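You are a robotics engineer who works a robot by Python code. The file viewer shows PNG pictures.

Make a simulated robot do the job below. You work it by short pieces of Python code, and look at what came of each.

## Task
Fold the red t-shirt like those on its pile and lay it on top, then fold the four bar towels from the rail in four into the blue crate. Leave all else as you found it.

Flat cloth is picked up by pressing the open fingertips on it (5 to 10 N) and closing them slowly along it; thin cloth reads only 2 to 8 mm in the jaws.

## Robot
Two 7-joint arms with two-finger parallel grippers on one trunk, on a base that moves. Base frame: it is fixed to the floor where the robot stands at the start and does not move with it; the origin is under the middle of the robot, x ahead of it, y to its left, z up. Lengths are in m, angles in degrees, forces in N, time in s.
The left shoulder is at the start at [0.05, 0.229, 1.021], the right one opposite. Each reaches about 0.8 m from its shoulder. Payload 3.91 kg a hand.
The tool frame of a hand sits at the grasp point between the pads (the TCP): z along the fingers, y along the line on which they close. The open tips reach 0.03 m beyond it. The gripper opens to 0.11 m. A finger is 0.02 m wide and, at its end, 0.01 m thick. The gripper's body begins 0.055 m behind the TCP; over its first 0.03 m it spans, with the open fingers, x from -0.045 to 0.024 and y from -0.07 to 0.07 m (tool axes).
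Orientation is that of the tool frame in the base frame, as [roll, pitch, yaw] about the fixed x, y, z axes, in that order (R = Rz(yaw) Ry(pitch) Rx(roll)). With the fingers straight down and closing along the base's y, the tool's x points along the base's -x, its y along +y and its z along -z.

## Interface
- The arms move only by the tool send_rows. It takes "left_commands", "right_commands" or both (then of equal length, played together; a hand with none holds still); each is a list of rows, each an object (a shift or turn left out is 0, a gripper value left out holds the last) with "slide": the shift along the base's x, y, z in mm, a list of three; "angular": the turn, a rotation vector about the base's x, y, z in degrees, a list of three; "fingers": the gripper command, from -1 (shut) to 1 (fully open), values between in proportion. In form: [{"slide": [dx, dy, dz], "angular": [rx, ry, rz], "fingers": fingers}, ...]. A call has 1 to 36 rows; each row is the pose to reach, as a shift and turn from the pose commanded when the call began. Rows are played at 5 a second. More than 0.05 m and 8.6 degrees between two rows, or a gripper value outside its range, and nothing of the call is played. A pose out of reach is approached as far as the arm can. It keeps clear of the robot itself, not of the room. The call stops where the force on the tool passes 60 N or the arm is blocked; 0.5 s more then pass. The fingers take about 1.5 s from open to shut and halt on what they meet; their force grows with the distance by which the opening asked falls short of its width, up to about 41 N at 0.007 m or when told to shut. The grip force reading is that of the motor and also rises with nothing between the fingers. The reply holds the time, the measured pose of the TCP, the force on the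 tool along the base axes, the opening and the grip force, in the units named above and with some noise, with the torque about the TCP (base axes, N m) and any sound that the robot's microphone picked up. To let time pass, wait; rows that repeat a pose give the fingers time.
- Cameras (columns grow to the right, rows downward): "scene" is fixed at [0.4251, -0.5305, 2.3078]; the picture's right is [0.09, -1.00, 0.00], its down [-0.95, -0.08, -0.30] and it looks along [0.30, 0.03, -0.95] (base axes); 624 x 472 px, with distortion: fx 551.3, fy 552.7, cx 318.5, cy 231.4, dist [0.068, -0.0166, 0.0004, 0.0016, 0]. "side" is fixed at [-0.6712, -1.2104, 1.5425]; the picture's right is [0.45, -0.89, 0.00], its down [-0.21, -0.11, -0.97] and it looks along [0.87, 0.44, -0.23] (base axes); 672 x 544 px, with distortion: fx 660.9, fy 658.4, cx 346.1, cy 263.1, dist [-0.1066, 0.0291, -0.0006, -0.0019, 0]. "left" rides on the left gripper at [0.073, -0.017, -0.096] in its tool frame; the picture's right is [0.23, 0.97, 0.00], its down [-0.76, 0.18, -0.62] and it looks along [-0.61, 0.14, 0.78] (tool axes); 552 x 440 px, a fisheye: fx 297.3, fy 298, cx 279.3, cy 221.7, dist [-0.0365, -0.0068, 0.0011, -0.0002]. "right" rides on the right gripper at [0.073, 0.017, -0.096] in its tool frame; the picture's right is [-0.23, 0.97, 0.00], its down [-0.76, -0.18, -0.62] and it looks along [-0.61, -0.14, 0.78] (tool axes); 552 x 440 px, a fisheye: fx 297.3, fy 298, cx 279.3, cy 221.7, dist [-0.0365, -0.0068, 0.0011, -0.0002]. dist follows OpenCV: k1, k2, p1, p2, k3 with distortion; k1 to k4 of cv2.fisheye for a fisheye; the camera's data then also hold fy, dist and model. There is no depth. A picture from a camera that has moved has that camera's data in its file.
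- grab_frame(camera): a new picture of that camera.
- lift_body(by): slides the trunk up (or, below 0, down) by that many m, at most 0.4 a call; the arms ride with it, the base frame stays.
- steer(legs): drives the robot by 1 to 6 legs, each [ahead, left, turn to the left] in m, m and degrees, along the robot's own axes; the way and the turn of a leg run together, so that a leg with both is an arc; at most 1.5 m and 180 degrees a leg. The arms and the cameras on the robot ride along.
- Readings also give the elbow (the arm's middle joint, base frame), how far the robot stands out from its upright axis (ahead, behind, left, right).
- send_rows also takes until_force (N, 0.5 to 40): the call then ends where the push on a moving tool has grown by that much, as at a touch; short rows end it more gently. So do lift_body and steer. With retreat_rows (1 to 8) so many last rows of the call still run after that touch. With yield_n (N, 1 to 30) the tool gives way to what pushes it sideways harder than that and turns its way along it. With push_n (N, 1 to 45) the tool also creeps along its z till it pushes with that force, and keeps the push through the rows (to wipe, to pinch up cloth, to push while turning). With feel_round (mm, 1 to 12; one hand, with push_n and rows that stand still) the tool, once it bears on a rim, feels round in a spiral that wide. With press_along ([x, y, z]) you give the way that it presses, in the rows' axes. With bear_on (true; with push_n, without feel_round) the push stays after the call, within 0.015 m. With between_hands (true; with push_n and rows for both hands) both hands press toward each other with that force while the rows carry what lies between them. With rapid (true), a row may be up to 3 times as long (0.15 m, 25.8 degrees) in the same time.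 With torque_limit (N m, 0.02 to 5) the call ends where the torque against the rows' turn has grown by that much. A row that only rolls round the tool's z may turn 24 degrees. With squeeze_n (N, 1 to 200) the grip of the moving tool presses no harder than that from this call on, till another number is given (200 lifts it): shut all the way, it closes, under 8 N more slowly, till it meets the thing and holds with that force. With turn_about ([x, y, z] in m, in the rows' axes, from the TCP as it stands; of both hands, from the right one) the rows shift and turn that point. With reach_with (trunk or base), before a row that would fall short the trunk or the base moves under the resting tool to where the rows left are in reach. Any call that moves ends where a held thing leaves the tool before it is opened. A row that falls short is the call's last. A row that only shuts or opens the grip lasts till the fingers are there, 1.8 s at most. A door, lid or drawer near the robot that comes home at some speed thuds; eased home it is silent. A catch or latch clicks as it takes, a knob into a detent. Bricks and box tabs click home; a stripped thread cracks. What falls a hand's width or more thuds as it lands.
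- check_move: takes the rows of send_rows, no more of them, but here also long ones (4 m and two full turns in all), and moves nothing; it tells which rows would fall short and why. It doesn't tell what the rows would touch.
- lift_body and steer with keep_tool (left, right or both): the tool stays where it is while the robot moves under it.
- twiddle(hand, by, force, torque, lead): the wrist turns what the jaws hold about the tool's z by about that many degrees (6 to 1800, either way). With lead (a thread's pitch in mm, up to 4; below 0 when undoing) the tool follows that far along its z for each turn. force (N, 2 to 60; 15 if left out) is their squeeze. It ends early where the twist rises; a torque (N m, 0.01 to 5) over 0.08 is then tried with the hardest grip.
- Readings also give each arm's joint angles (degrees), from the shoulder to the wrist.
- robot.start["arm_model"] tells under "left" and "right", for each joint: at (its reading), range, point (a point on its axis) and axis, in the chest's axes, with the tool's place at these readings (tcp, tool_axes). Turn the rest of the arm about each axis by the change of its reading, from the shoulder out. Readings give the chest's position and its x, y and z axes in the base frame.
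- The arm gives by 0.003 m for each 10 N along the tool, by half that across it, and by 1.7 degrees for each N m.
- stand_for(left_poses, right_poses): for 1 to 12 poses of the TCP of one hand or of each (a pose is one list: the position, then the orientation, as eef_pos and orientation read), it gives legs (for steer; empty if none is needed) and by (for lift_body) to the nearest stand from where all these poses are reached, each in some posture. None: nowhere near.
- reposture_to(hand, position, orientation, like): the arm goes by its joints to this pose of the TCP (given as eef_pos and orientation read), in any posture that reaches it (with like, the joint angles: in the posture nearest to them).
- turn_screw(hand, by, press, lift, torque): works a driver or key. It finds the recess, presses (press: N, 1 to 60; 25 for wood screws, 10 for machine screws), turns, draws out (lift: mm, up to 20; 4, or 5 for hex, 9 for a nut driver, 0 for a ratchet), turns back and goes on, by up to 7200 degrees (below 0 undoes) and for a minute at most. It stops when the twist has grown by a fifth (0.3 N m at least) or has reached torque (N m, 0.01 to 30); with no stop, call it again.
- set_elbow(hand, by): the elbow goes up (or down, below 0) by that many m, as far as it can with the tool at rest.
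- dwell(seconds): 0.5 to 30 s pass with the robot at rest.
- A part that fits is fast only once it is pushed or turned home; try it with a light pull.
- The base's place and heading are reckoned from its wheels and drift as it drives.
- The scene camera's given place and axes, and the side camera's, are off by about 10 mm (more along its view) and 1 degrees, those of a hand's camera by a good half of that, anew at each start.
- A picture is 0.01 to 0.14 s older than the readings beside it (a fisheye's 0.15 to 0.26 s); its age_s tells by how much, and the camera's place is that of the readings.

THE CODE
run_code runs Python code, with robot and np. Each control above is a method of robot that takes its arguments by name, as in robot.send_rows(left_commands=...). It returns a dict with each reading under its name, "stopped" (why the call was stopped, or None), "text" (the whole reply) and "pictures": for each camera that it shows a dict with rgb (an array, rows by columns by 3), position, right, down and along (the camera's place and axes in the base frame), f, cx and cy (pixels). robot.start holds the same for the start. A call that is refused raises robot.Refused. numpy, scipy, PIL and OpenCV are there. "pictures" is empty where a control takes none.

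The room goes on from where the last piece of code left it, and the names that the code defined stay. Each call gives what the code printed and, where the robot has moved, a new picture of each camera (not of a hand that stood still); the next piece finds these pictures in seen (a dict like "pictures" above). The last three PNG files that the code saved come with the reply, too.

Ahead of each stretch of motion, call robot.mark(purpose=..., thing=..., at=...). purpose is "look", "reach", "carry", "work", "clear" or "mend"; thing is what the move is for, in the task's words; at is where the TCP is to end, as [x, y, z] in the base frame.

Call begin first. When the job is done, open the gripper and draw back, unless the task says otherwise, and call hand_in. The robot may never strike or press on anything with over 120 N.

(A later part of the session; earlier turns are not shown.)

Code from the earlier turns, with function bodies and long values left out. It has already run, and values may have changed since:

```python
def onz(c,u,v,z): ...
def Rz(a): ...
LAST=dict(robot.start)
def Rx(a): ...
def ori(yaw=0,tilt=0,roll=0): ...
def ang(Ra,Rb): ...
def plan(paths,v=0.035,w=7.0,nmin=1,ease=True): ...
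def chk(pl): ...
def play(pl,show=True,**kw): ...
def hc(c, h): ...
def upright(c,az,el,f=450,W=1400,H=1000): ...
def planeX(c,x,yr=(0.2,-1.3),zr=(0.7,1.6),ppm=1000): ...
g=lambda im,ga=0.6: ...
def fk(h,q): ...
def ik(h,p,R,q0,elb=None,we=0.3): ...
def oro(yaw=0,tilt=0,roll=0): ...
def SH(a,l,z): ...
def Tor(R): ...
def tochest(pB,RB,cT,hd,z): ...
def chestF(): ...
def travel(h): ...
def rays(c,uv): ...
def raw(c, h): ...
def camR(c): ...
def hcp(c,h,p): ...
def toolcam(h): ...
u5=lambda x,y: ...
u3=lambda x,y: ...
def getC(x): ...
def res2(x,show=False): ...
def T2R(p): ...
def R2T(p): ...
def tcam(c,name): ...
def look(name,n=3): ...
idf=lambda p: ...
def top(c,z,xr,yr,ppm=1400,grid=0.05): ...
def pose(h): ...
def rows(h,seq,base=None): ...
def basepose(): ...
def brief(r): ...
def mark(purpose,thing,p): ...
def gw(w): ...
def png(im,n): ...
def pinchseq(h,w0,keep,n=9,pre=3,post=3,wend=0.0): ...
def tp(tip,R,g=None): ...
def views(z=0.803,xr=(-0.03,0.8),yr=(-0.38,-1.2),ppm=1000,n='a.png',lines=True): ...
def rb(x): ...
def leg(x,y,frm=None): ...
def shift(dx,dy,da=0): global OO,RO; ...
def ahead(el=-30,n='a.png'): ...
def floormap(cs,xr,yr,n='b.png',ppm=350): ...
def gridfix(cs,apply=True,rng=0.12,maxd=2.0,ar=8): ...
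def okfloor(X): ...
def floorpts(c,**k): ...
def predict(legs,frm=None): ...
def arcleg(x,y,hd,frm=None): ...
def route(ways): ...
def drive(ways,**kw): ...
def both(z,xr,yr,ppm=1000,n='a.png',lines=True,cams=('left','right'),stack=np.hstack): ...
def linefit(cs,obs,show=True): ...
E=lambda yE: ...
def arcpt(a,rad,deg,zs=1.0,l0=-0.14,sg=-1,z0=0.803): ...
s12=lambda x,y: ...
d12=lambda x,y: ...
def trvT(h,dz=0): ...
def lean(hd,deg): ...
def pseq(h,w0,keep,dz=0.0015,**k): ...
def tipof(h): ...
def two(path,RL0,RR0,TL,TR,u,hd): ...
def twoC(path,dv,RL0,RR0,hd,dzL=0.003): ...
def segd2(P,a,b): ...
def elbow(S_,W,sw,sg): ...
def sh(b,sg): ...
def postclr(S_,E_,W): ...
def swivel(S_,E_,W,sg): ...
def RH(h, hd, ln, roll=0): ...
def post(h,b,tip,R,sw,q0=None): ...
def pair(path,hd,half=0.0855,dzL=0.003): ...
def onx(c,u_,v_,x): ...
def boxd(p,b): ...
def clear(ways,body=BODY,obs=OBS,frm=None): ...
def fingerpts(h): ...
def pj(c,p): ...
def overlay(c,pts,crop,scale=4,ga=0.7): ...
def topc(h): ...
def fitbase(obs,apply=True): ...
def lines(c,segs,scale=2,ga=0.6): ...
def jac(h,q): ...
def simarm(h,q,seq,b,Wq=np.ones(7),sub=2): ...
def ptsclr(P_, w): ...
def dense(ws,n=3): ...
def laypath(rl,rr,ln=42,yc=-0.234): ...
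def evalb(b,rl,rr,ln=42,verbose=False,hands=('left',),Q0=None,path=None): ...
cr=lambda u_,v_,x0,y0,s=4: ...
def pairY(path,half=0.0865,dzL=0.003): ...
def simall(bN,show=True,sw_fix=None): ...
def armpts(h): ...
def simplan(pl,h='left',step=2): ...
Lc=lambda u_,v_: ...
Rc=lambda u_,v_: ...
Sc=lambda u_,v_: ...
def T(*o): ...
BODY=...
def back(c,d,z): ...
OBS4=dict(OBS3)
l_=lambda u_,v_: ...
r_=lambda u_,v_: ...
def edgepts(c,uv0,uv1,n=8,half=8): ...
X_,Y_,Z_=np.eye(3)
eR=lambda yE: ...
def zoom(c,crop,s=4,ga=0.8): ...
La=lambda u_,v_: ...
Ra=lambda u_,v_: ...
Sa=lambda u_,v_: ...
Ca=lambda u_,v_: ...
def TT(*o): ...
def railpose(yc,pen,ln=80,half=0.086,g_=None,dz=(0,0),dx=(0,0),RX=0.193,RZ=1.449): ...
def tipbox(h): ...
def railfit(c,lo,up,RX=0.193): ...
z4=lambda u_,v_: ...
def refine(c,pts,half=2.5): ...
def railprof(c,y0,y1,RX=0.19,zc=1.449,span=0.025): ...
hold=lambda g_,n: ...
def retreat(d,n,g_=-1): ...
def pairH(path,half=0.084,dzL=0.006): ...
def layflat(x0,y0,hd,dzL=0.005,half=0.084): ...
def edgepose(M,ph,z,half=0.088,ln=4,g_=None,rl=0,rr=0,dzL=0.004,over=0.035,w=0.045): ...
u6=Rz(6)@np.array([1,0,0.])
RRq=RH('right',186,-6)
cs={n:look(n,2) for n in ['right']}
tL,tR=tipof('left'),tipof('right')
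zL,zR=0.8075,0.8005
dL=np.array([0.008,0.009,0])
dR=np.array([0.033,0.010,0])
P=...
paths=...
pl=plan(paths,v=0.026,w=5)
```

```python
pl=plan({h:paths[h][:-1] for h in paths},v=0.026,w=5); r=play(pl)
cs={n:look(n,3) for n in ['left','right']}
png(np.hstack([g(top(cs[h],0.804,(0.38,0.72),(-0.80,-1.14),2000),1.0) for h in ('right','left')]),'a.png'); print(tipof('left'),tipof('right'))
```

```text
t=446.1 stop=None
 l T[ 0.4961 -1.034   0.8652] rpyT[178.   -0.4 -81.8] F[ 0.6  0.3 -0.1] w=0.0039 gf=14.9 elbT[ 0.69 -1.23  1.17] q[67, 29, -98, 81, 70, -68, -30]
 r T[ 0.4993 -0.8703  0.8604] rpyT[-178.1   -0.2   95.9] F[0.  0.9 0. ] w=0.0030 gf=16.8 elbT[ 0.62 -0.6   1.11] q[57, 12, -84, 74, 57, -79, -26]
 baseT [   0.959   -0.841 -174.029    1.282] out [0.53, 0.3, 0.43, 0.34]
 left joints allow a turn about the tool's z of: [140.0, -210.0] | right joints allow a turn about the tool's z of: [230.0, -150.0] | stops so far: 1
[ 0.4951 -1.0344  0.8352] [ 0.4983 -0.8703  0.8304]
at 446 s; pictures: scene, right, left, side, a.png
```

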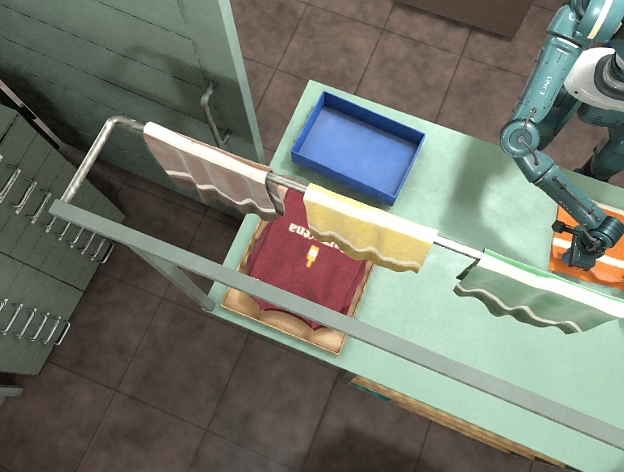

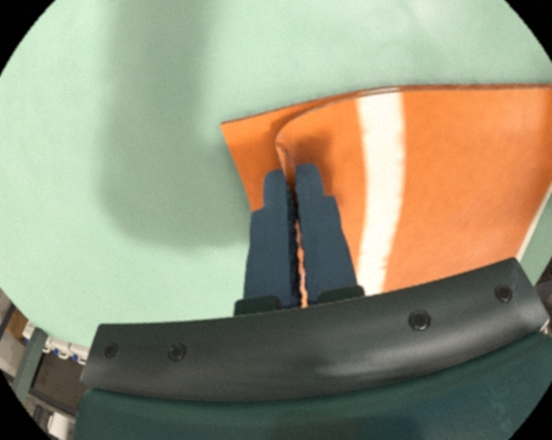

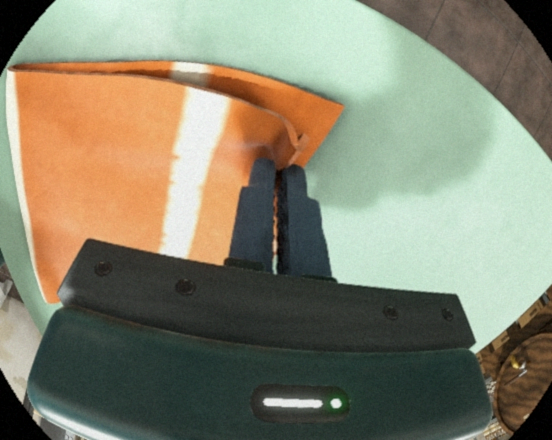

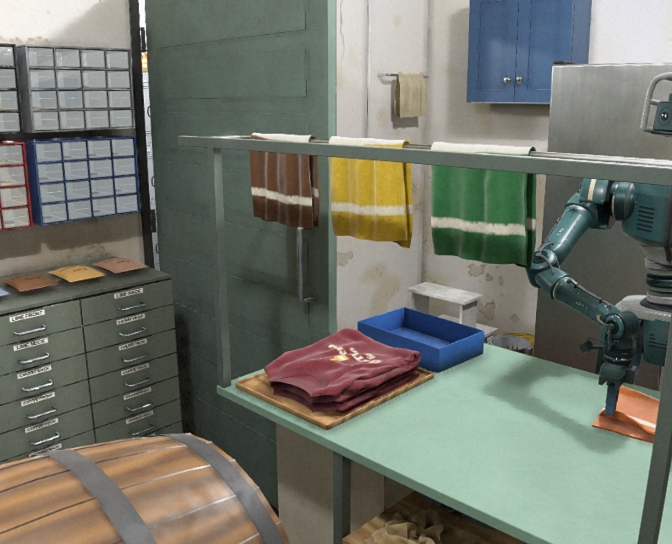

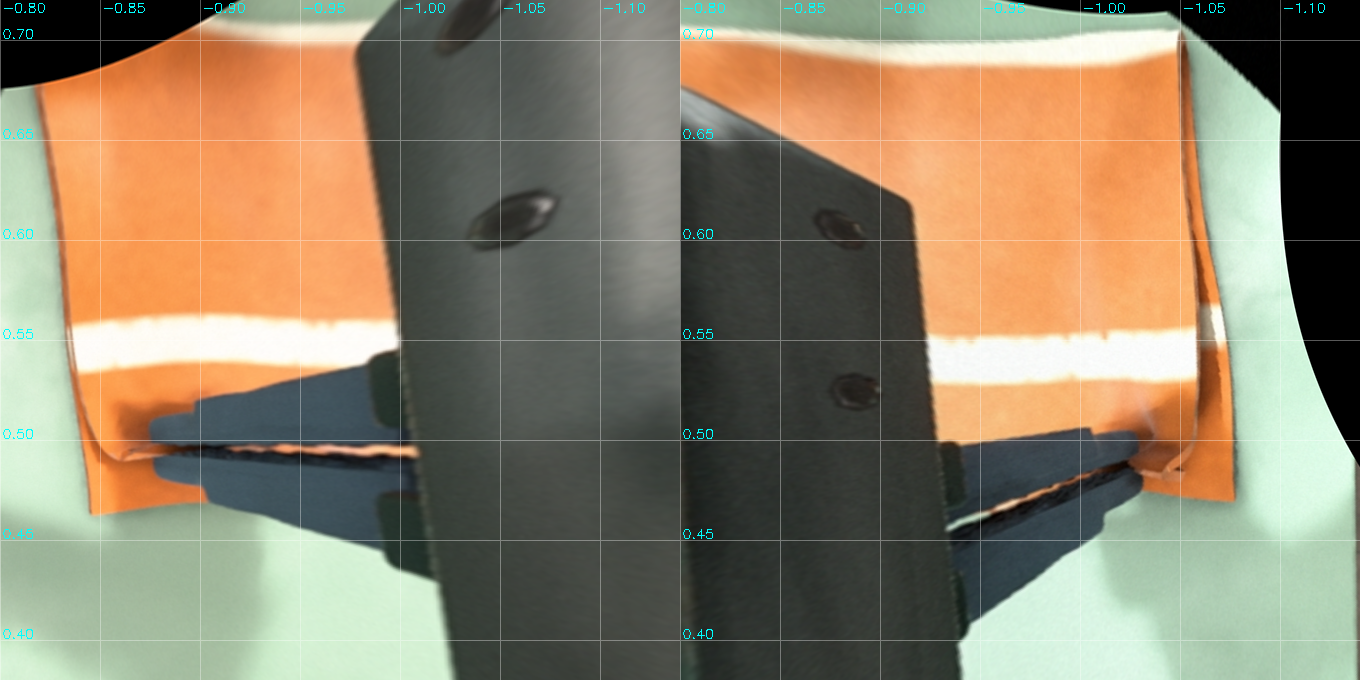

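```python
def release(p,R,away,w0=0.004,w1=0.036,n=3,up=0.002):
    """open with the finger on the other side staying put"""
    ax=R[:,1]*np.sign(R[:,1]@away)
    return [(p+ax*((w1-w0)*i/n)/2+[0,0,up*i],R,gw(w0+(w1-w0)*i/n)) for i in range(1,n+1)]
pl=plan({'left':[tp((0.489,-1.039,0.817),RH('left',186,0))],'right':[tp((0.488,-0.873,0.811),RH('right',186,0))]},v=0.009)
for h in pl:
    pl[h]+=release(*pl[h][-1][:2],-u6); p,R,_=pl[h][-1]; pl[h]+=[(p-u6*0.008+[0,0,0.002],R,None),(p-u6*0.014+[0,0,0.008],R,None)]
r=play(pl,squeeze_n=200,show=False)
M=(0.583,-0.832); c0=(tipof('left')+tipof('right'))/2
hov=edgepose(M,275,0.85,g_=gw(0.048),ln=8,over=0.036,w=0.048)
path=[(c0+[0.005,0.008,0.035],2,gw(0.048),0,0,192),((c0+hov[0])/2+[0,0,0.035],5,gw(0.048),0,0,234),hov]
pl=plan(pairY(path,0.086,0.005),v=0.03,w=7.5); t=chk(pl); print(t)
if t.startswith('every'):
    mark('reach','orange bar towel, side edge',hov[0]+[0,0,-0.01]); r=play(pl)
cs={n:look(n,3) for n in ['left','right']}
png(np.hstack([g(top(cs[h],0.805,(0.42,0.76),(-0.76,-1.10),2000),1.0) for h in ('right','left')]),'a.png'); print(tipof('left'),tipof('right'))
```

```text
every row is in reach
t=452.3 stop=None
 l T[ 0.6691 -0.8319  0.8847] rpyT[171.8  -0.3   5.3] F[-0.3 -0.1 -0.1] w=0.0480 gf=0.1 elbT[ 0.69 -1.1   1.09] q[53, 4, -94, 97, 54, -96, 94]
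 r T[ 0.4979 -0.8474  0.8805] rpyT[-172.2    0.  -174.9] F[-0.1  0.7 -0.6] w=0.0474 gf=0.1 elbT[ 0.61 -0.56  1.14] q[62, 20, -89, 81, 69, -70, -117]
 baseT [   0.959   -0.841 -174.029    1.282] out [0.56, 0.3, 0.3, 0.38]
 left joints allow a turn about the tool's z of: [280.0, -100.0] | right joints allow a turn about the tool's z of: [320.0, -60.0] | stops so far: 1
[ 0.6697 -0.8362  0.855 ] [ 0.4983 -0.8515  0.8508]
at 452 s; pictures: scene, right, left, side, a.png
```

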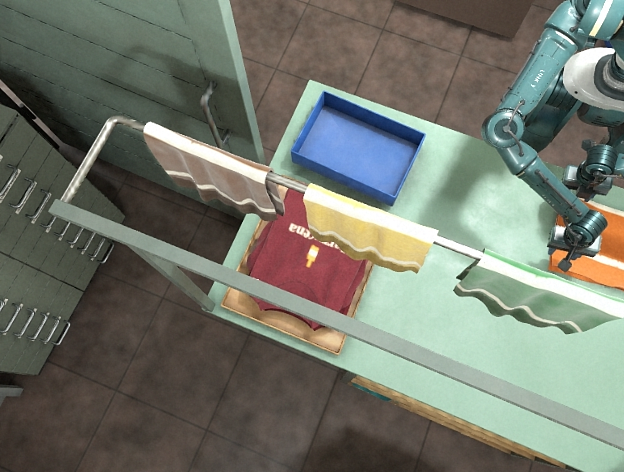

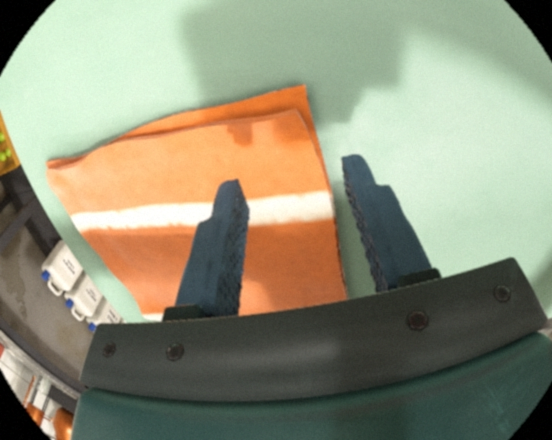

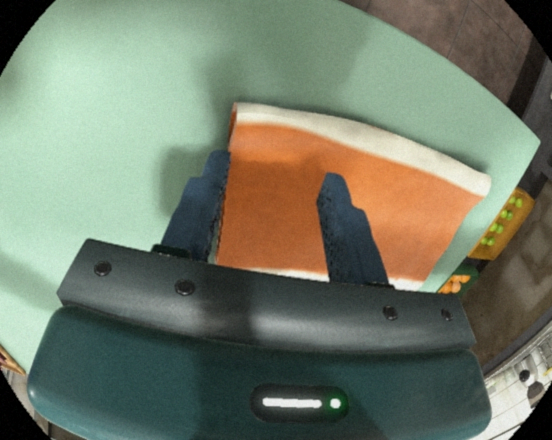

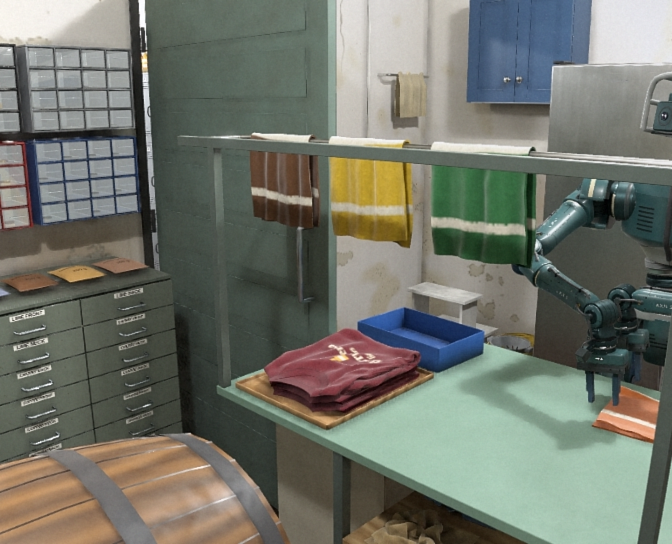

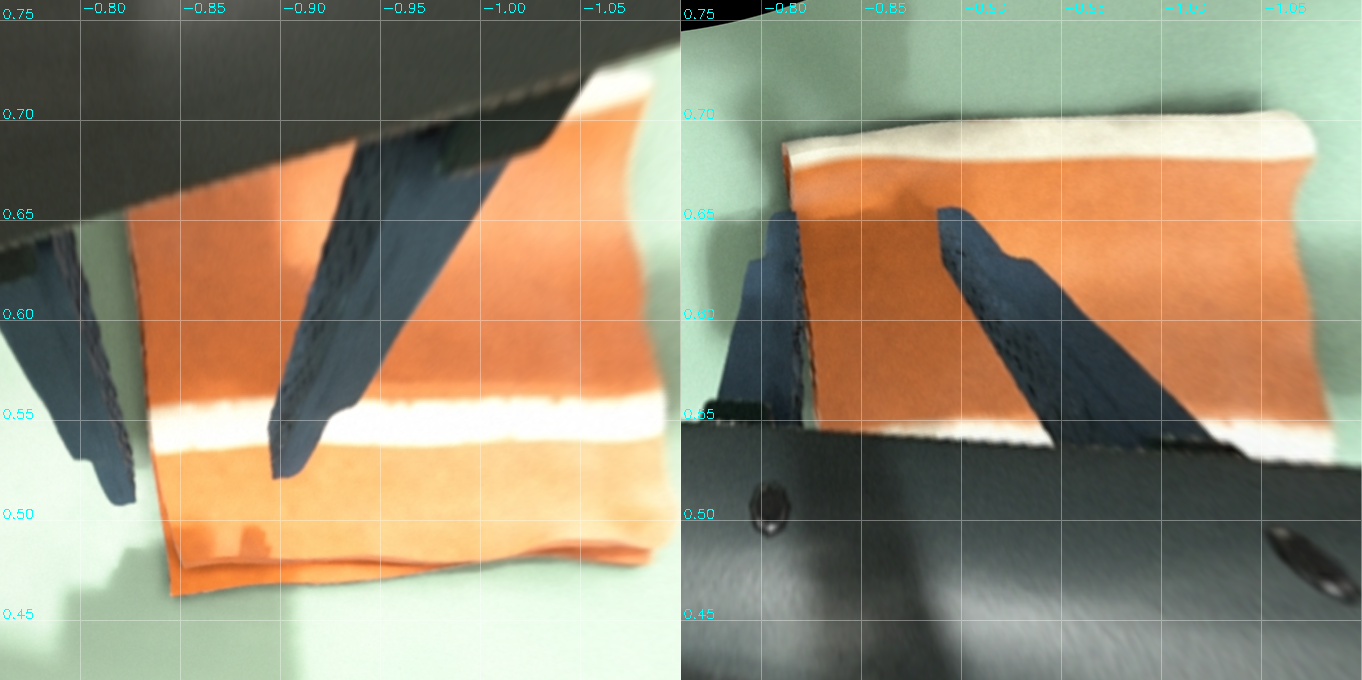

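```python
import inspect
print(basepose(), tipof('left'), tipof('right'))
```

```text
(np.float64(0.9590359964760056), np.float64(-0.8407474003120691), np.float64(-174.0286879464081), np.float64(1.2824999999999993)) [ 0.6697 -0.8362  0.855 ] [ 0.4983 -0.8515  0.8508]
at 452 s; pictures: none, as the robot has not moved
```

```python
cl=look('left'); cr_=look('right'); cs=look('scene'); cd=look('side')
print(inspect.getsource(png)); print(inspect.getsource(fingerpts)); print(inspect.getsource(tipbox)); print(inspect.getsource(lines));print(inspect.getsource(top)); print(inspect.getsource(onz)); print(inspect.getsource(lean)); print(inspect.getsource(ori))
png(np.hstack([zoom(cl,(0,0,552,440),2),zoom(cr_,(0,0,552,440),2)]))
png(zoom(cs,(0,0,624,472),2))
png(zoom(cd,(0,0,672,544),2))
```

```text
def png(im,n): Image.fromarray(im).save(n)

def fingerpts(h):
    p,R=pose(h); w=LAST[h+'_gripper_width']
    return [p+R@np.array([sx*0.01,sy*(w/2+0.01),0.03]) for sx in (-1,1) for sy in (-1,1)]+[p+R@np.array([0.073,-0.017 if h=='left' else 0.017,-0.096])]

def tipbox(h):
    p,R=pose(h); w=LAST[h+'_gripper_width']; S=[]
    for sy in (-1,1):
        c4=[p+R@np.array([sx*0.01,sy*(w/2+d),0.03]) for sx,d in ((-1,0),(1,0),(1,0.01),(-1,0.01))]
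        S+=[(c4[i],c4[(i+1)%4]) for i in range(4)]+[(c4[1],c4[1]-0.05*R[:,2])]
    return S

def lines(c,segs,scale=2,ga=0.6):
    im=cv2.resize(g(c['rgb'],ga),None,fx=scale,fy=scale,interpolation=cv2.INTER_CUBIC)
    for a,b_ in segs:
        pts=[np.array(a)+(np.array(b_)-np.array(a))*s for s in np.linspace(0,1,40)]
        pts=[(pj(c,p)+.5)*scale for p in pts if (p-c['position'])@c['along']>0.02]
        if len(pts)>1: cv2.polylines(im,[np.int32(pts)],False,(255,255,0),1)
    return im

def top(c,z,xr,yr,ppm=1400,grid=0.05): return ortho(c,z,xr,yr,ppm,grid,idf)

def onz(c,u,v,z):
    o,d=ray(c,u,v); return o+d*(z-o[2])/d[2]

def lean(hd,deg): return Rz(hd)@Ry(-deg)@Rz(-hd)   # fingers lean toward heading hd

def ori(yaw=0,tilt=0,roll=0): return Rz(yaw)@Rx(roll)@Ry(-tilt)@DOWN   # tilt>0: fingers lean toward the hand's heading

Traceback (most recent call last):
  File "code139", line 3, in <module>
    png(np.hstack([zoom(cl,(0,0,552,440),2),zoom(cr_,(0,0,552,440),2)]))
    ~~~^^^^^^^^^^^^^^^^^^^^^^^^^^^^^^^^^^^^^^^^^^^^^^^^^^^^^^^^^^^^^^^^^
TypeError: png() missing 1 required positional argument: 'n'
at 452 s; pictures: none, as the robot has not moved
```

```python
png(np.hstack([zoom(cl,(0,0,552,440),2),zoom(cr_,(0,0,552,440),2)]),'a.png')
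png(zoom(cs,(0,0,624,472),2),'b.png')
png(zoom(cd,(0,0,672,544),2),'c.png')
brief(LAST)
```

```text
t=452.3 stop=None
 l T[ 0.6691 -0.8319  0.8847] rpyT[171.8  -0.3   5.3] F[-0.3 -0.1 -0.1] w=0.0480 gf=0.1 elbT[ 0.69 -1.1   1.09] q[53, 4, -94, 97, 54, -96, 94]
 r T[ 0.4979 -0.8474  0.8805] rpyT[-172.2    0.  -174.9] F[-0.1  0.7 -0.6] w=0.0474 gf=0.1 elbT[ 0.61 -0.56  1.14] q[62, 20, -89, 81, 69, -70, -117]
 baseT [   0.959   -0.841 -174.029    1.282] out [0.56, 0.3, 0.3, 0.38]
 left joints allow a turn about the tool's z of: [280.0, -100.0] | right joints allow a turn about the tool's z of: [320.0, -60.0] | stops so far: 1
at 452 s; pictures: b.png, c.png
```

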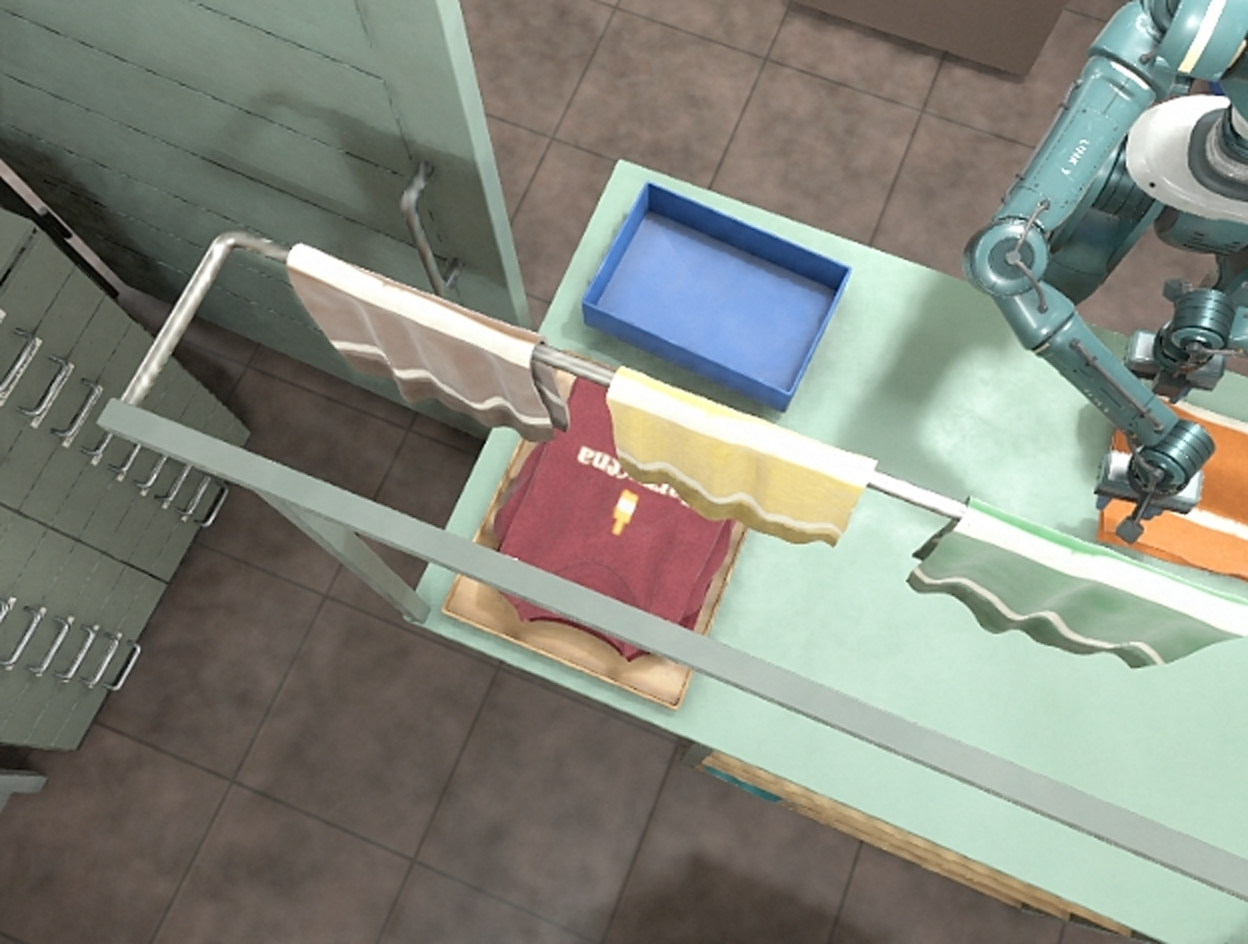

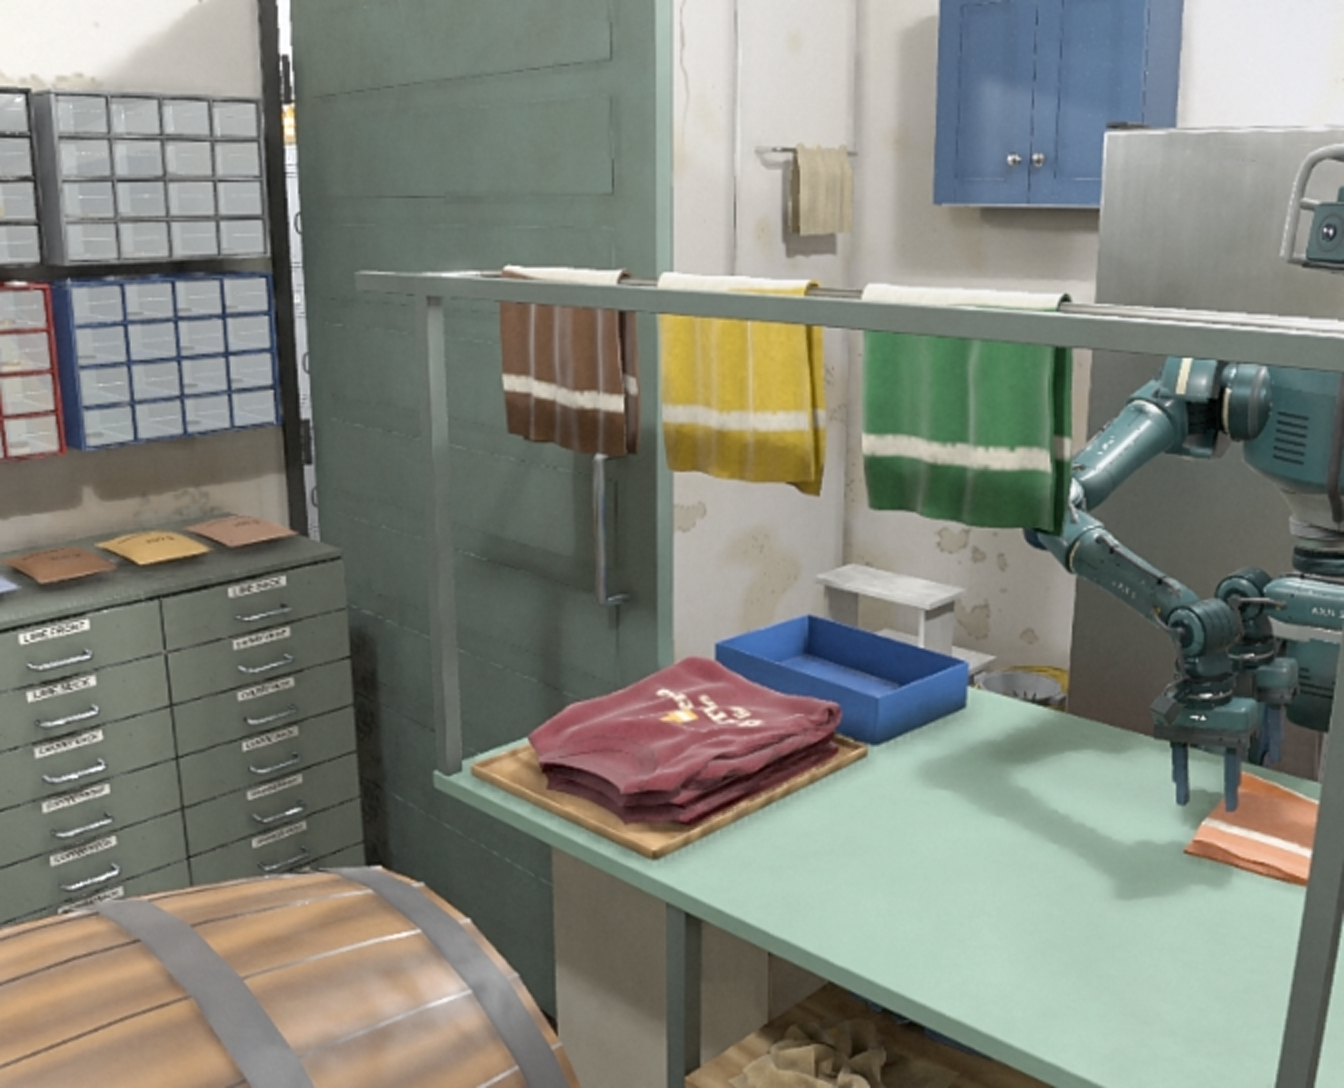

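```python
def boxat(p,R,w):
    S=[]
    for sy in (-1,1):
        c4=[p+R@np.array([sx*0.01,sy*(w/2+d),0.03]) for sx,d in ((-1,0),(1,0),(1,0.01),(-1,0.01))]
        S+=[(c4[i],c4[(i+1)%4]) for i in range(4)]
    return S
TL=tp([0.664,-0.828,0.806],RH('left',275,7)); TR=tp([0.505,-0.853,0.802],RH('right',275,7))
png(lines(cl,boxat(*TL[:2],0.048)+tipbox('left'),2),'a.png')
png(lines(cr_,boxat(*TR[:2],0.048)+tipbox('right'),2),'b.png')
```

```text
at 452 s; pictures: a.png, b.png
```

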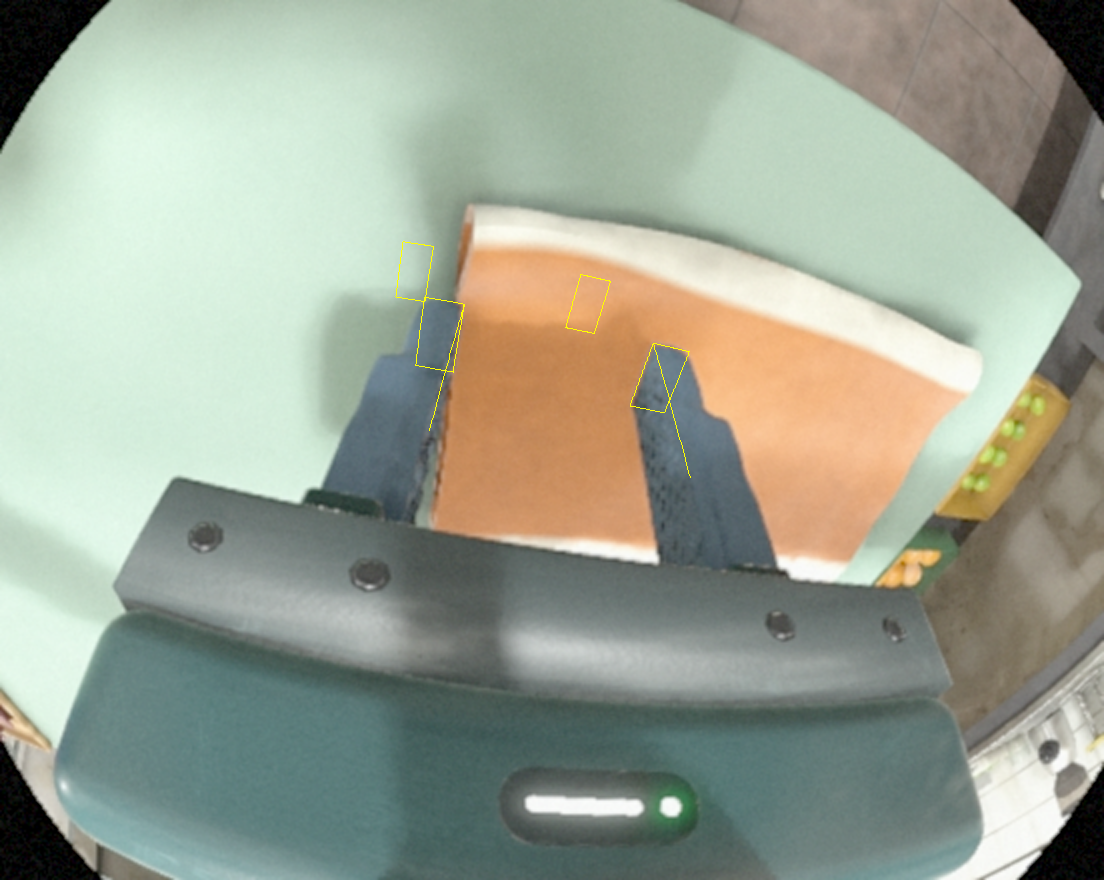

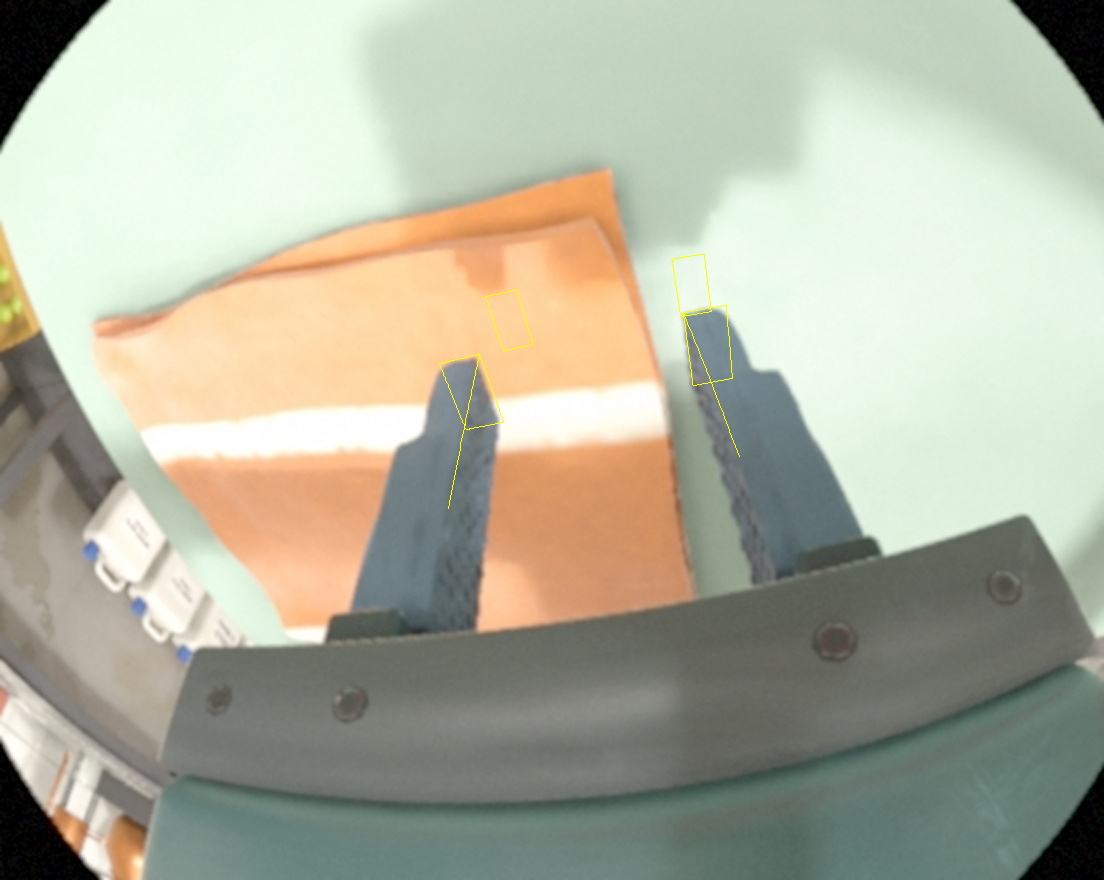

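```python
TL=tp([0.664,-0.8275,0.812],RH('left',275,7)); TR=tp([0.506,-0.8535,0.807],RH('right',275,7))
mark('reach','orange bar towel',TL[0])
r=play(plan({'left':[TL],'right':[TR]},v=0.02))
if not r['stopped']:
    k=Rz(275)@np.array([1,0,0.])
    r=play({h:pseq(h,0.048,k,dz=0.001,n=9,pre=4,post=3) for h in ('left','right')},push_n=7,squeeze_n=18)
    print(tipof('left'),tipof('right'))
```

```text
t=453.3 stop=None
 l T[ 0.664  -0.8242  0.8417] rpyT[172.9  -0.1   5. ] F[-0.2 -0.1 -0.5] w=0.0480 gf=0.0 elbT[ 0.7  -1.09  1.08] q[50, 3, -97, 90, 50, -90, 91]
 r T[ 0.5059 -0.8501  0.8362] rpyT[-172.7   -0.1 -175. ] F[0.1 0.3 0. ] w=0.0474 gf=0.3 elbT[ 0.62 -0.57  1.13] q[59, 18, -92, 76, 67, -66, -117]
 baseT [   0.959   -0.841 -174.029    1.282] out [0.55, 0.3, 0.3, 0.37]
 left joints allow a turn about the tool's z of: [270.0, -110.0] | right joints allow a turn about the tool's z of: [320.0, -60.0] | stops so far: 1
t=457.1 stop=None
 l T[ 0.6655 -0.8453  0.8369] rpyT[173.2   0.5   4.8] F[-1.3  2.   8.2] w=0.0132 gf=16.1 elbT[ 0.7  -1.12  1.08] q[50, 7, -97, 93, 48, -89, 91]
 r T[ 0.5077 -0.8719  0.8341] rpyT[-172.7   -0.1 -175.1] F[1.1 2.3 8. ] w=0.0129 gf=15.4 elbT[ 0.62 -0.59  1.12] q[58, 14, -92, 73, 66, -66, -117]
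 baseT [   0.96    -0.84  -174.029    1.282] out [0.55, 0.3, 0.3, 0.35]
 left joints allow a turn about the tool's z of: [280.0, -110.0] | right joints allow a turn about the tool's z of: [320.0, -60.0] | stops so far: 1
[ 0.6656 -0.8488  0.8071] [ 0.508  -0.8757  0.8043]
at 457 s; pictures: scene, right, left, side
```

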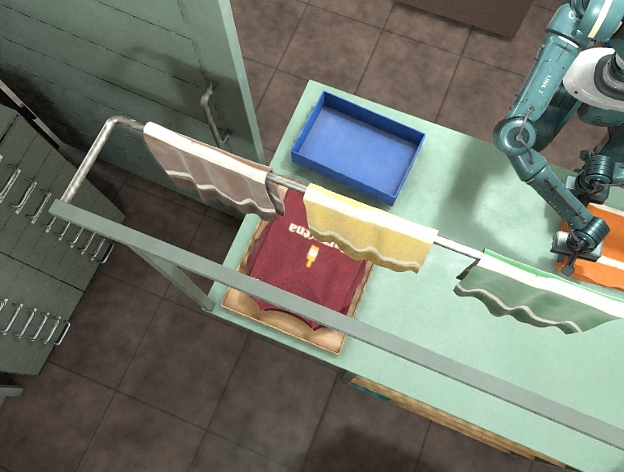

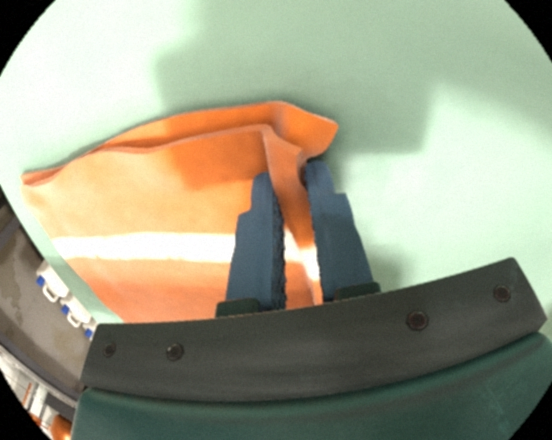

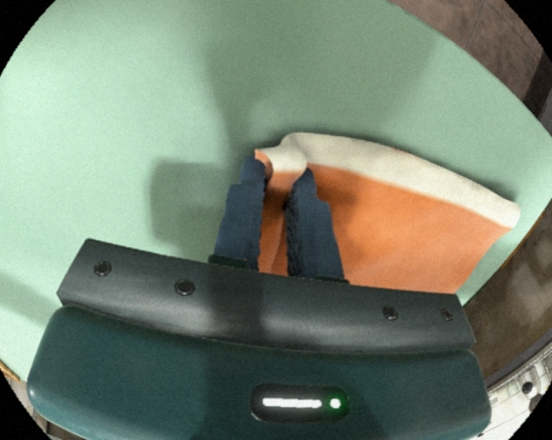

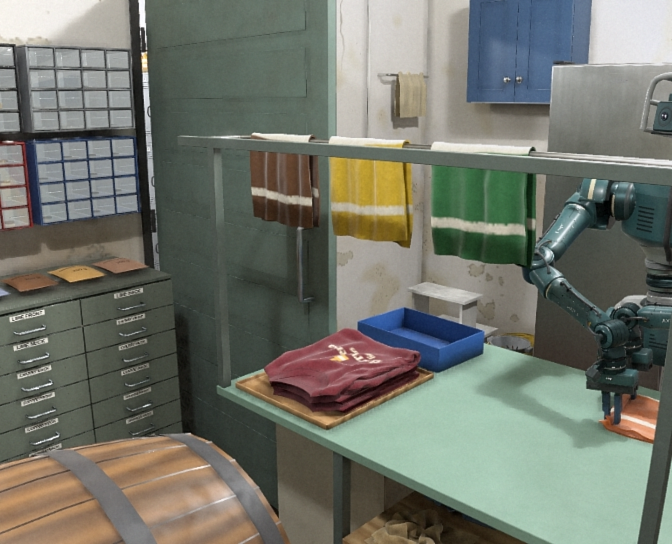

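```python
L_,R_=tipof('left'),tipof('right'); c0=(L_+R_)/2; d=L_-R_; half=np.linalg.norm(d[:2])/2; hd0=np.degrees(np.arctan2(d[1],d[0]))-90+360
print(c0,half,hd0)
b=basepose(); ce=np.array([b[0],b[1],0])+Rz(b[2])@np.array([0.42,-0.03,0])+[0,0,1.11]
path=[(c0+[0,-0.012,0.08],7,None,277),(c0+[-0.005,-0.015,0.19],6,None,262),((c0+ce)/2*[1,1,0]+[0,0,1.085],4,None,228),(ce,2,None,b[2]+360)]
pl=plan(pairH(path,half,0.004),v=0.035,w=7.5); print(len(pl['left']),ce)
print(chk(pl)); simplan(pl,'left',3); simplan(pl,'right',3)
print(OBS4)
```

```text
[ 0.5868 -0.8623  0.8057] 0.07993547649200562 279.6678956489925
18 [ 0.5391 -0.8543  1.11  ]
every row is in reach
l 0 [ 51.   8. -96.  96.  50. -91.  92.] [ 0.699 -1.121  1.084] [ 0.66 -0.83  1.04] 66 [1.297 1.231 1.224 0.978 0.979 1.031]
l 3 [  58.   12.  -89.  110.   59. -102.   94.] [ 0.679 -1.144  1.118] [ 0.66 -0.84  1.14] 67 [1.297 1.241 1.234 0.992 0.993 1.047]
l 6 [  67.   15.  -81.  119.   71. -109.   83.] [ 0.66  -1.163  1.165] [ 0.66 -0.87  1.23] 69 [1.297 1.247 1.24  1.012 1.013 1.078]
l 9 [  74.   18.  -74.  120.   80. -111.   60.] [ 0.652 -1.179  1.207] [ 0.65 -0.89  1.29] 71 [1.297 1.257 1.25  1.018 1.019 1.099]
l 12 [  78.   20.  -71.  115.   83. -110.   32.] [ 0.653 -1.194  1.227] [ 0.62 -0.91  1.32] 72 [1.297 1.271 1.264 1.017 1.018 1.106]
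l 15 [  80.   22.  -70.  108.   84. -109.    3.] [ 0.654 -1.201  1.239] [ 0.58 -0.93  1.33] 73 [1.297 1.278 1.271 1.01  1.009 1.1  ]
l 17 [  81.   22.  -70.  104.   83. -108.  -11.] [ 0.654 -1.202  1.242] [ 0.56 -0.93  1.33] 73 [1.297 1.278 1.271 1.004 1.003 1.093]
r 0 [  60.   15.  -92.   75.   67.  -68. -116.] [ 0.618 -0.587  1.128] [ 0.51 -0.85  1.04] 79 
r 3 [  68.   17.  -88.   86.   71.  -78. -109.] [ 0.6   -0.574  1.169] [ 0.5  -0.86  1.13] 79 
r 6 [ 75.  22. -82.  94.  77. -88. -92.] [ 0.591 -0.553  1.209] [ 0.51 -0.84  1.22] 78 
r 9 [ 80.  28. -77. 101.  81. -96. -71.] [ 0.595 -0.521  1.237] [ 0.51 -0.81  1.29] 78 
r 12 [  82.   31.  -74.  104.   84. -100.  -50.] [ 0.599 -0.504  1.249] [ 0.52 -0.79  1.31] 77 
r 15 [  83.   33.  -73.  108.   86. -103.  -27.] [ 0.603 -0.493  1.254] [ 0.53 -0.77  1.33] 77 
r 17 [  83.   34.  -72.  110.   87. -104.  -16.] [ 0.604 -0.491  1.254] [ 0.54 -0.77  1.33] 77 
{'barrel': (-1.125, -0.495, -0.88, -0.46), 'shelfB': (-9, -1.94, -9, 9), 'counter': (-9, 9, -9, -1.98), 'drawers': (-9, 9, 0.7, 9), 'postL': (0, 0.028, -0.028, 0), 'postR': (0, 0.028, -1.135, -1.105), 'bshelf': (-0.5, -0.305, -0.8, -0.54), 'legF': (0.735, 0.765, -1.14, -1.11), 'legM': (0.435, 0.465, -1.14, -1.11), 'ped': (0.18, 0.76, -0.41, 0), 'fridge': (1.8, 9, -9, 9)}
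at 457 s; pictures: scene, side
```

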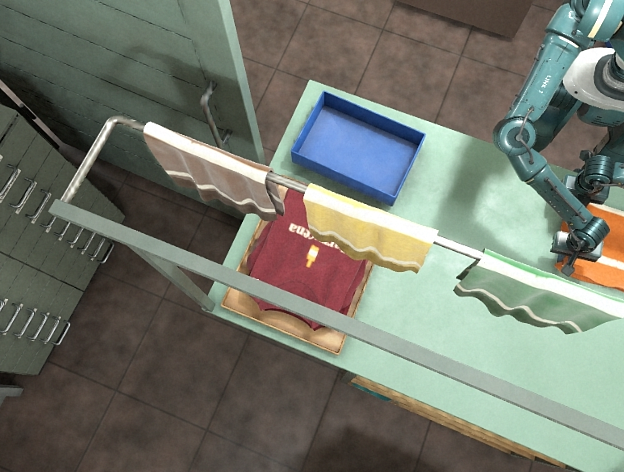

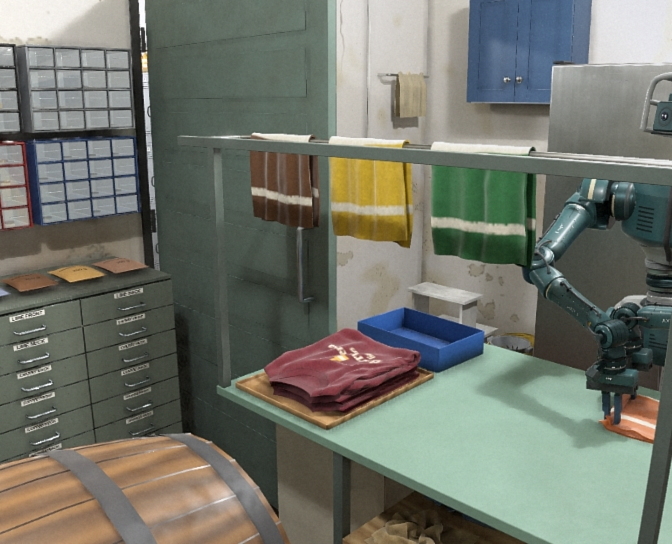

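```python
ce[2]=1.10
path=[(c0+[0,-0.012,0.08],7,None,277),(c0+[-0.005,-0.015,0.19],9,None,262),((c0+ce)/2*[1,1,0]+[0,0,1.075],9,None,228),(ce,6,None,b[2]+360)]
pl=plan(pairH(path,half,0.004),v=0.033,w=7.0)
mark('carry','orange bar towel',pl['left'][-1][0])
r=play(pl)
clear([(1.075,-0.62,180),(1.075,-0.29,176)],BODY,OBS4)
clear([(1.085,-0.29,176)],BODY,OBS4)
```

```text
t=461.4 stop=None
 l T[ 0.5506 -0.9349  1.1312] rpyT[173.8  -0.1 -84.1] F[ 0.2  1.7 -0.3] w=0.0075 gf=24.1 elbT[ 0.66 -1.22  1.3 ] q[92, 26, -86, 108, 87, -94, -8]
 r T[ 0.5336 -0.7752  1.1265] rpyT[-174.4    0.2   96.1] F[ 0.2 -0.7 -0.5] w=0.0108 gf=14.7 elbT[ 0.61 -0.48  1.25] q[82, 35, -74, 113, 82, -101, -14]
 baseT [   0.959   -0.841 -174.029    1.283] out [0.47, 0.3, 0.4, 0.46]
 left joints allow a turn about the tool's z of: [160.0, -180.0] | right joints allow a turn about the tool's z of: [190.0, -150.0] | stops so far: 1
(1.075, -0.62, 180) [-0.13 -0.21 -5.97] {'legF': (0.005, 4), 'legM': (0.112, 7), 'ped': (0.01, 6)}
(1.075, -0.29, 176) [ 0.01 -0.33 -4.  ] {'ped': (-0.03, 6)}
(1.085, -0.29, 176) [-0.14 -0.55 -9.97] {'legF': (0.005, 4), 'legM': (0.112, 7), 'ped': (-0.03, 6)}
at 462 s; pictures: scene, right, left, side
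```

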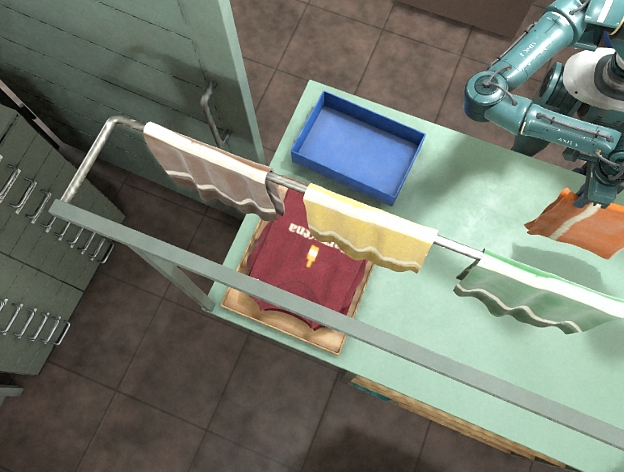

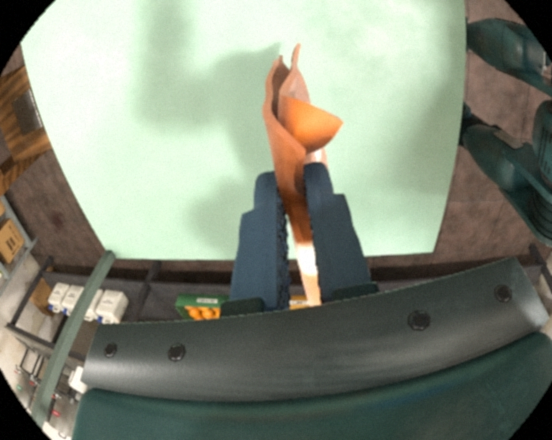

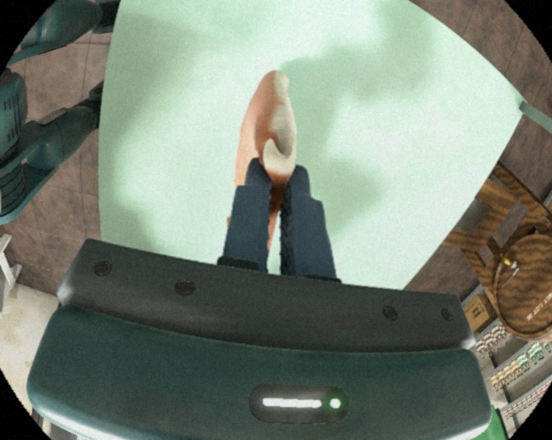

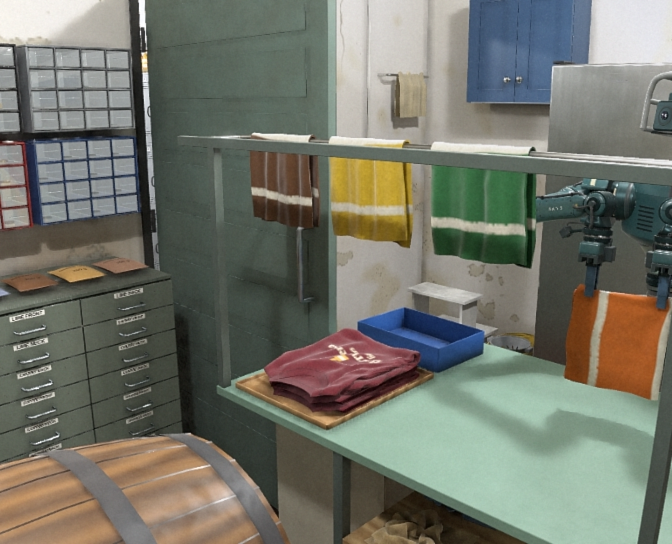

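```python
print(BODY)
cd=look('side'); cs=look('scene')
png(zoom(cd,(540,260,672,420),6),'a.png')
L_,R_=tipof('left'),tipof('right'); print(L_,R_)
for uv in [(565,377),(600,388),(657,400),(575,290)]:
    print(onx(cd,*uv,0.535))
```

```text
[((0, 0), 0.305), ((0.05, 0.229), 0.09), ((0.05, -0.229), 0.09), ((0.17, -0.25), 0.065), ((0.17, 0.2), 0.065), ((0.36, 0.15), 0.03), ((0.37, -0.17), 0.03), ((0.48, 0.09), 0.02), ((0.49, -0.09), 0.02)]
[ 0.5473 -0.9353  1.1014] [ 0.5307 -0.7756  1.0966]
[ 0.535  -0.7321  0.8671]
[ 0.535  -0.8249  0.8644]
[ 0.535  -0.9629  0.8747]
[ 0.535  -0.737   1.0981]
at 463 s; pictures: a.png
```

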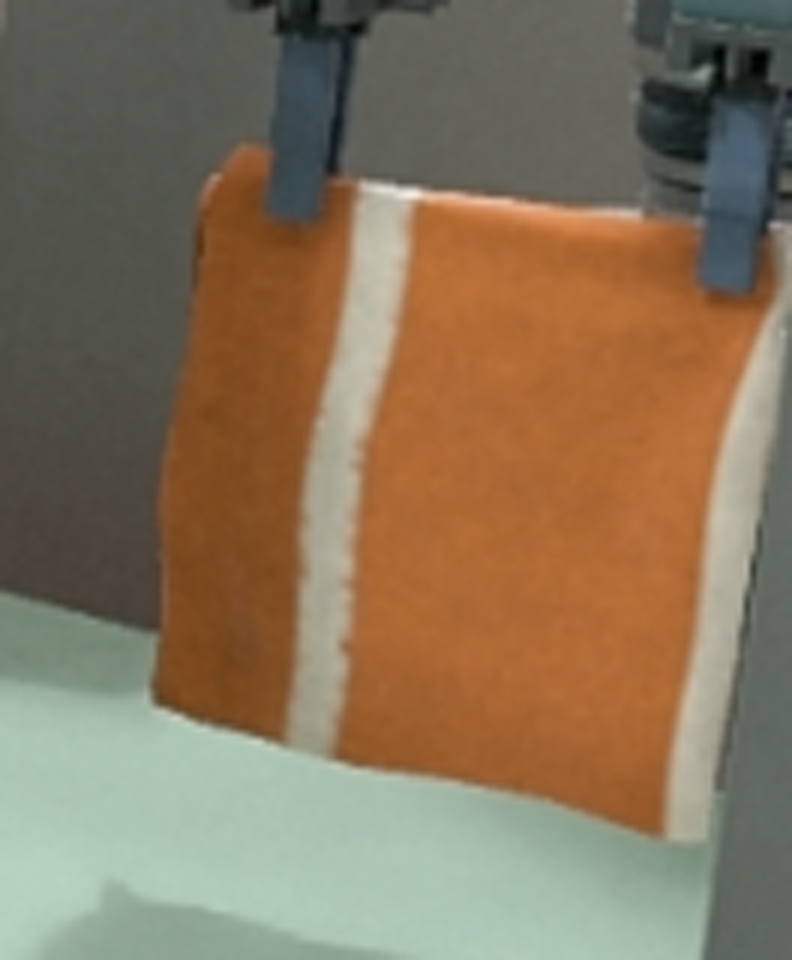

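```python
print(onx(cd,589.5,296.3,0.527))
mark('carry','orange bar towel',[0.66,-0.31,1.16])
r=play(plan({h:[(pose(h)[0]+[0,0,0.035],pose(h)[1],None)] for h in ('left','right')},v=0.02),show=False)
r=drive([(1.075,-0.60,180),(1.085,-0.28,176)])
print(tipof('left'),tipof('right'))
```

```text
[ 0.527  -0.7781  1.0921]
[[-0.129, -0.235, -5.971], [0.001, -0.32, -4.0]]
t=474.0 stop=stopped in leg 2: the robot was blocked (no touch is felt but through what it carries); the commanded pose is now the measured one
 l T[ 0.6656 -0.4429  1.1652] rpyT[173.8  -0.1 -92.2] F[ 0.7  1.4 -0.4] w=0.0072 gf=24.4 elbT[ 0.73 -0.74  1.31] q[95, 25, -83, 107, 91, -97, -8]
 r T[ 0.6715 -0.2825  1.1612] rpyT[-174.1   -0.2   88.1] F[ 0.3 -0.9 -0.5] w=0.0105 gf=16.0 elbT[ 0.78 -0.01  1.28] q[88, 35, -76, 112, 88, -102, -14]
 baseT [  1.083  -0.408 177.802   1.283] out [0.47, 0.3, 0.4, 0.46]
 stops so far: 2 | stopped in leg 2: the robot was blocked (no touch is felt but through what it carries); the commanded pose is now the measured one
[ 0.6623 -0.4428  1.1354] [ 0.6684 -0.2823  1.1314]
at 474 s; pictures: scene, right, left, side
```

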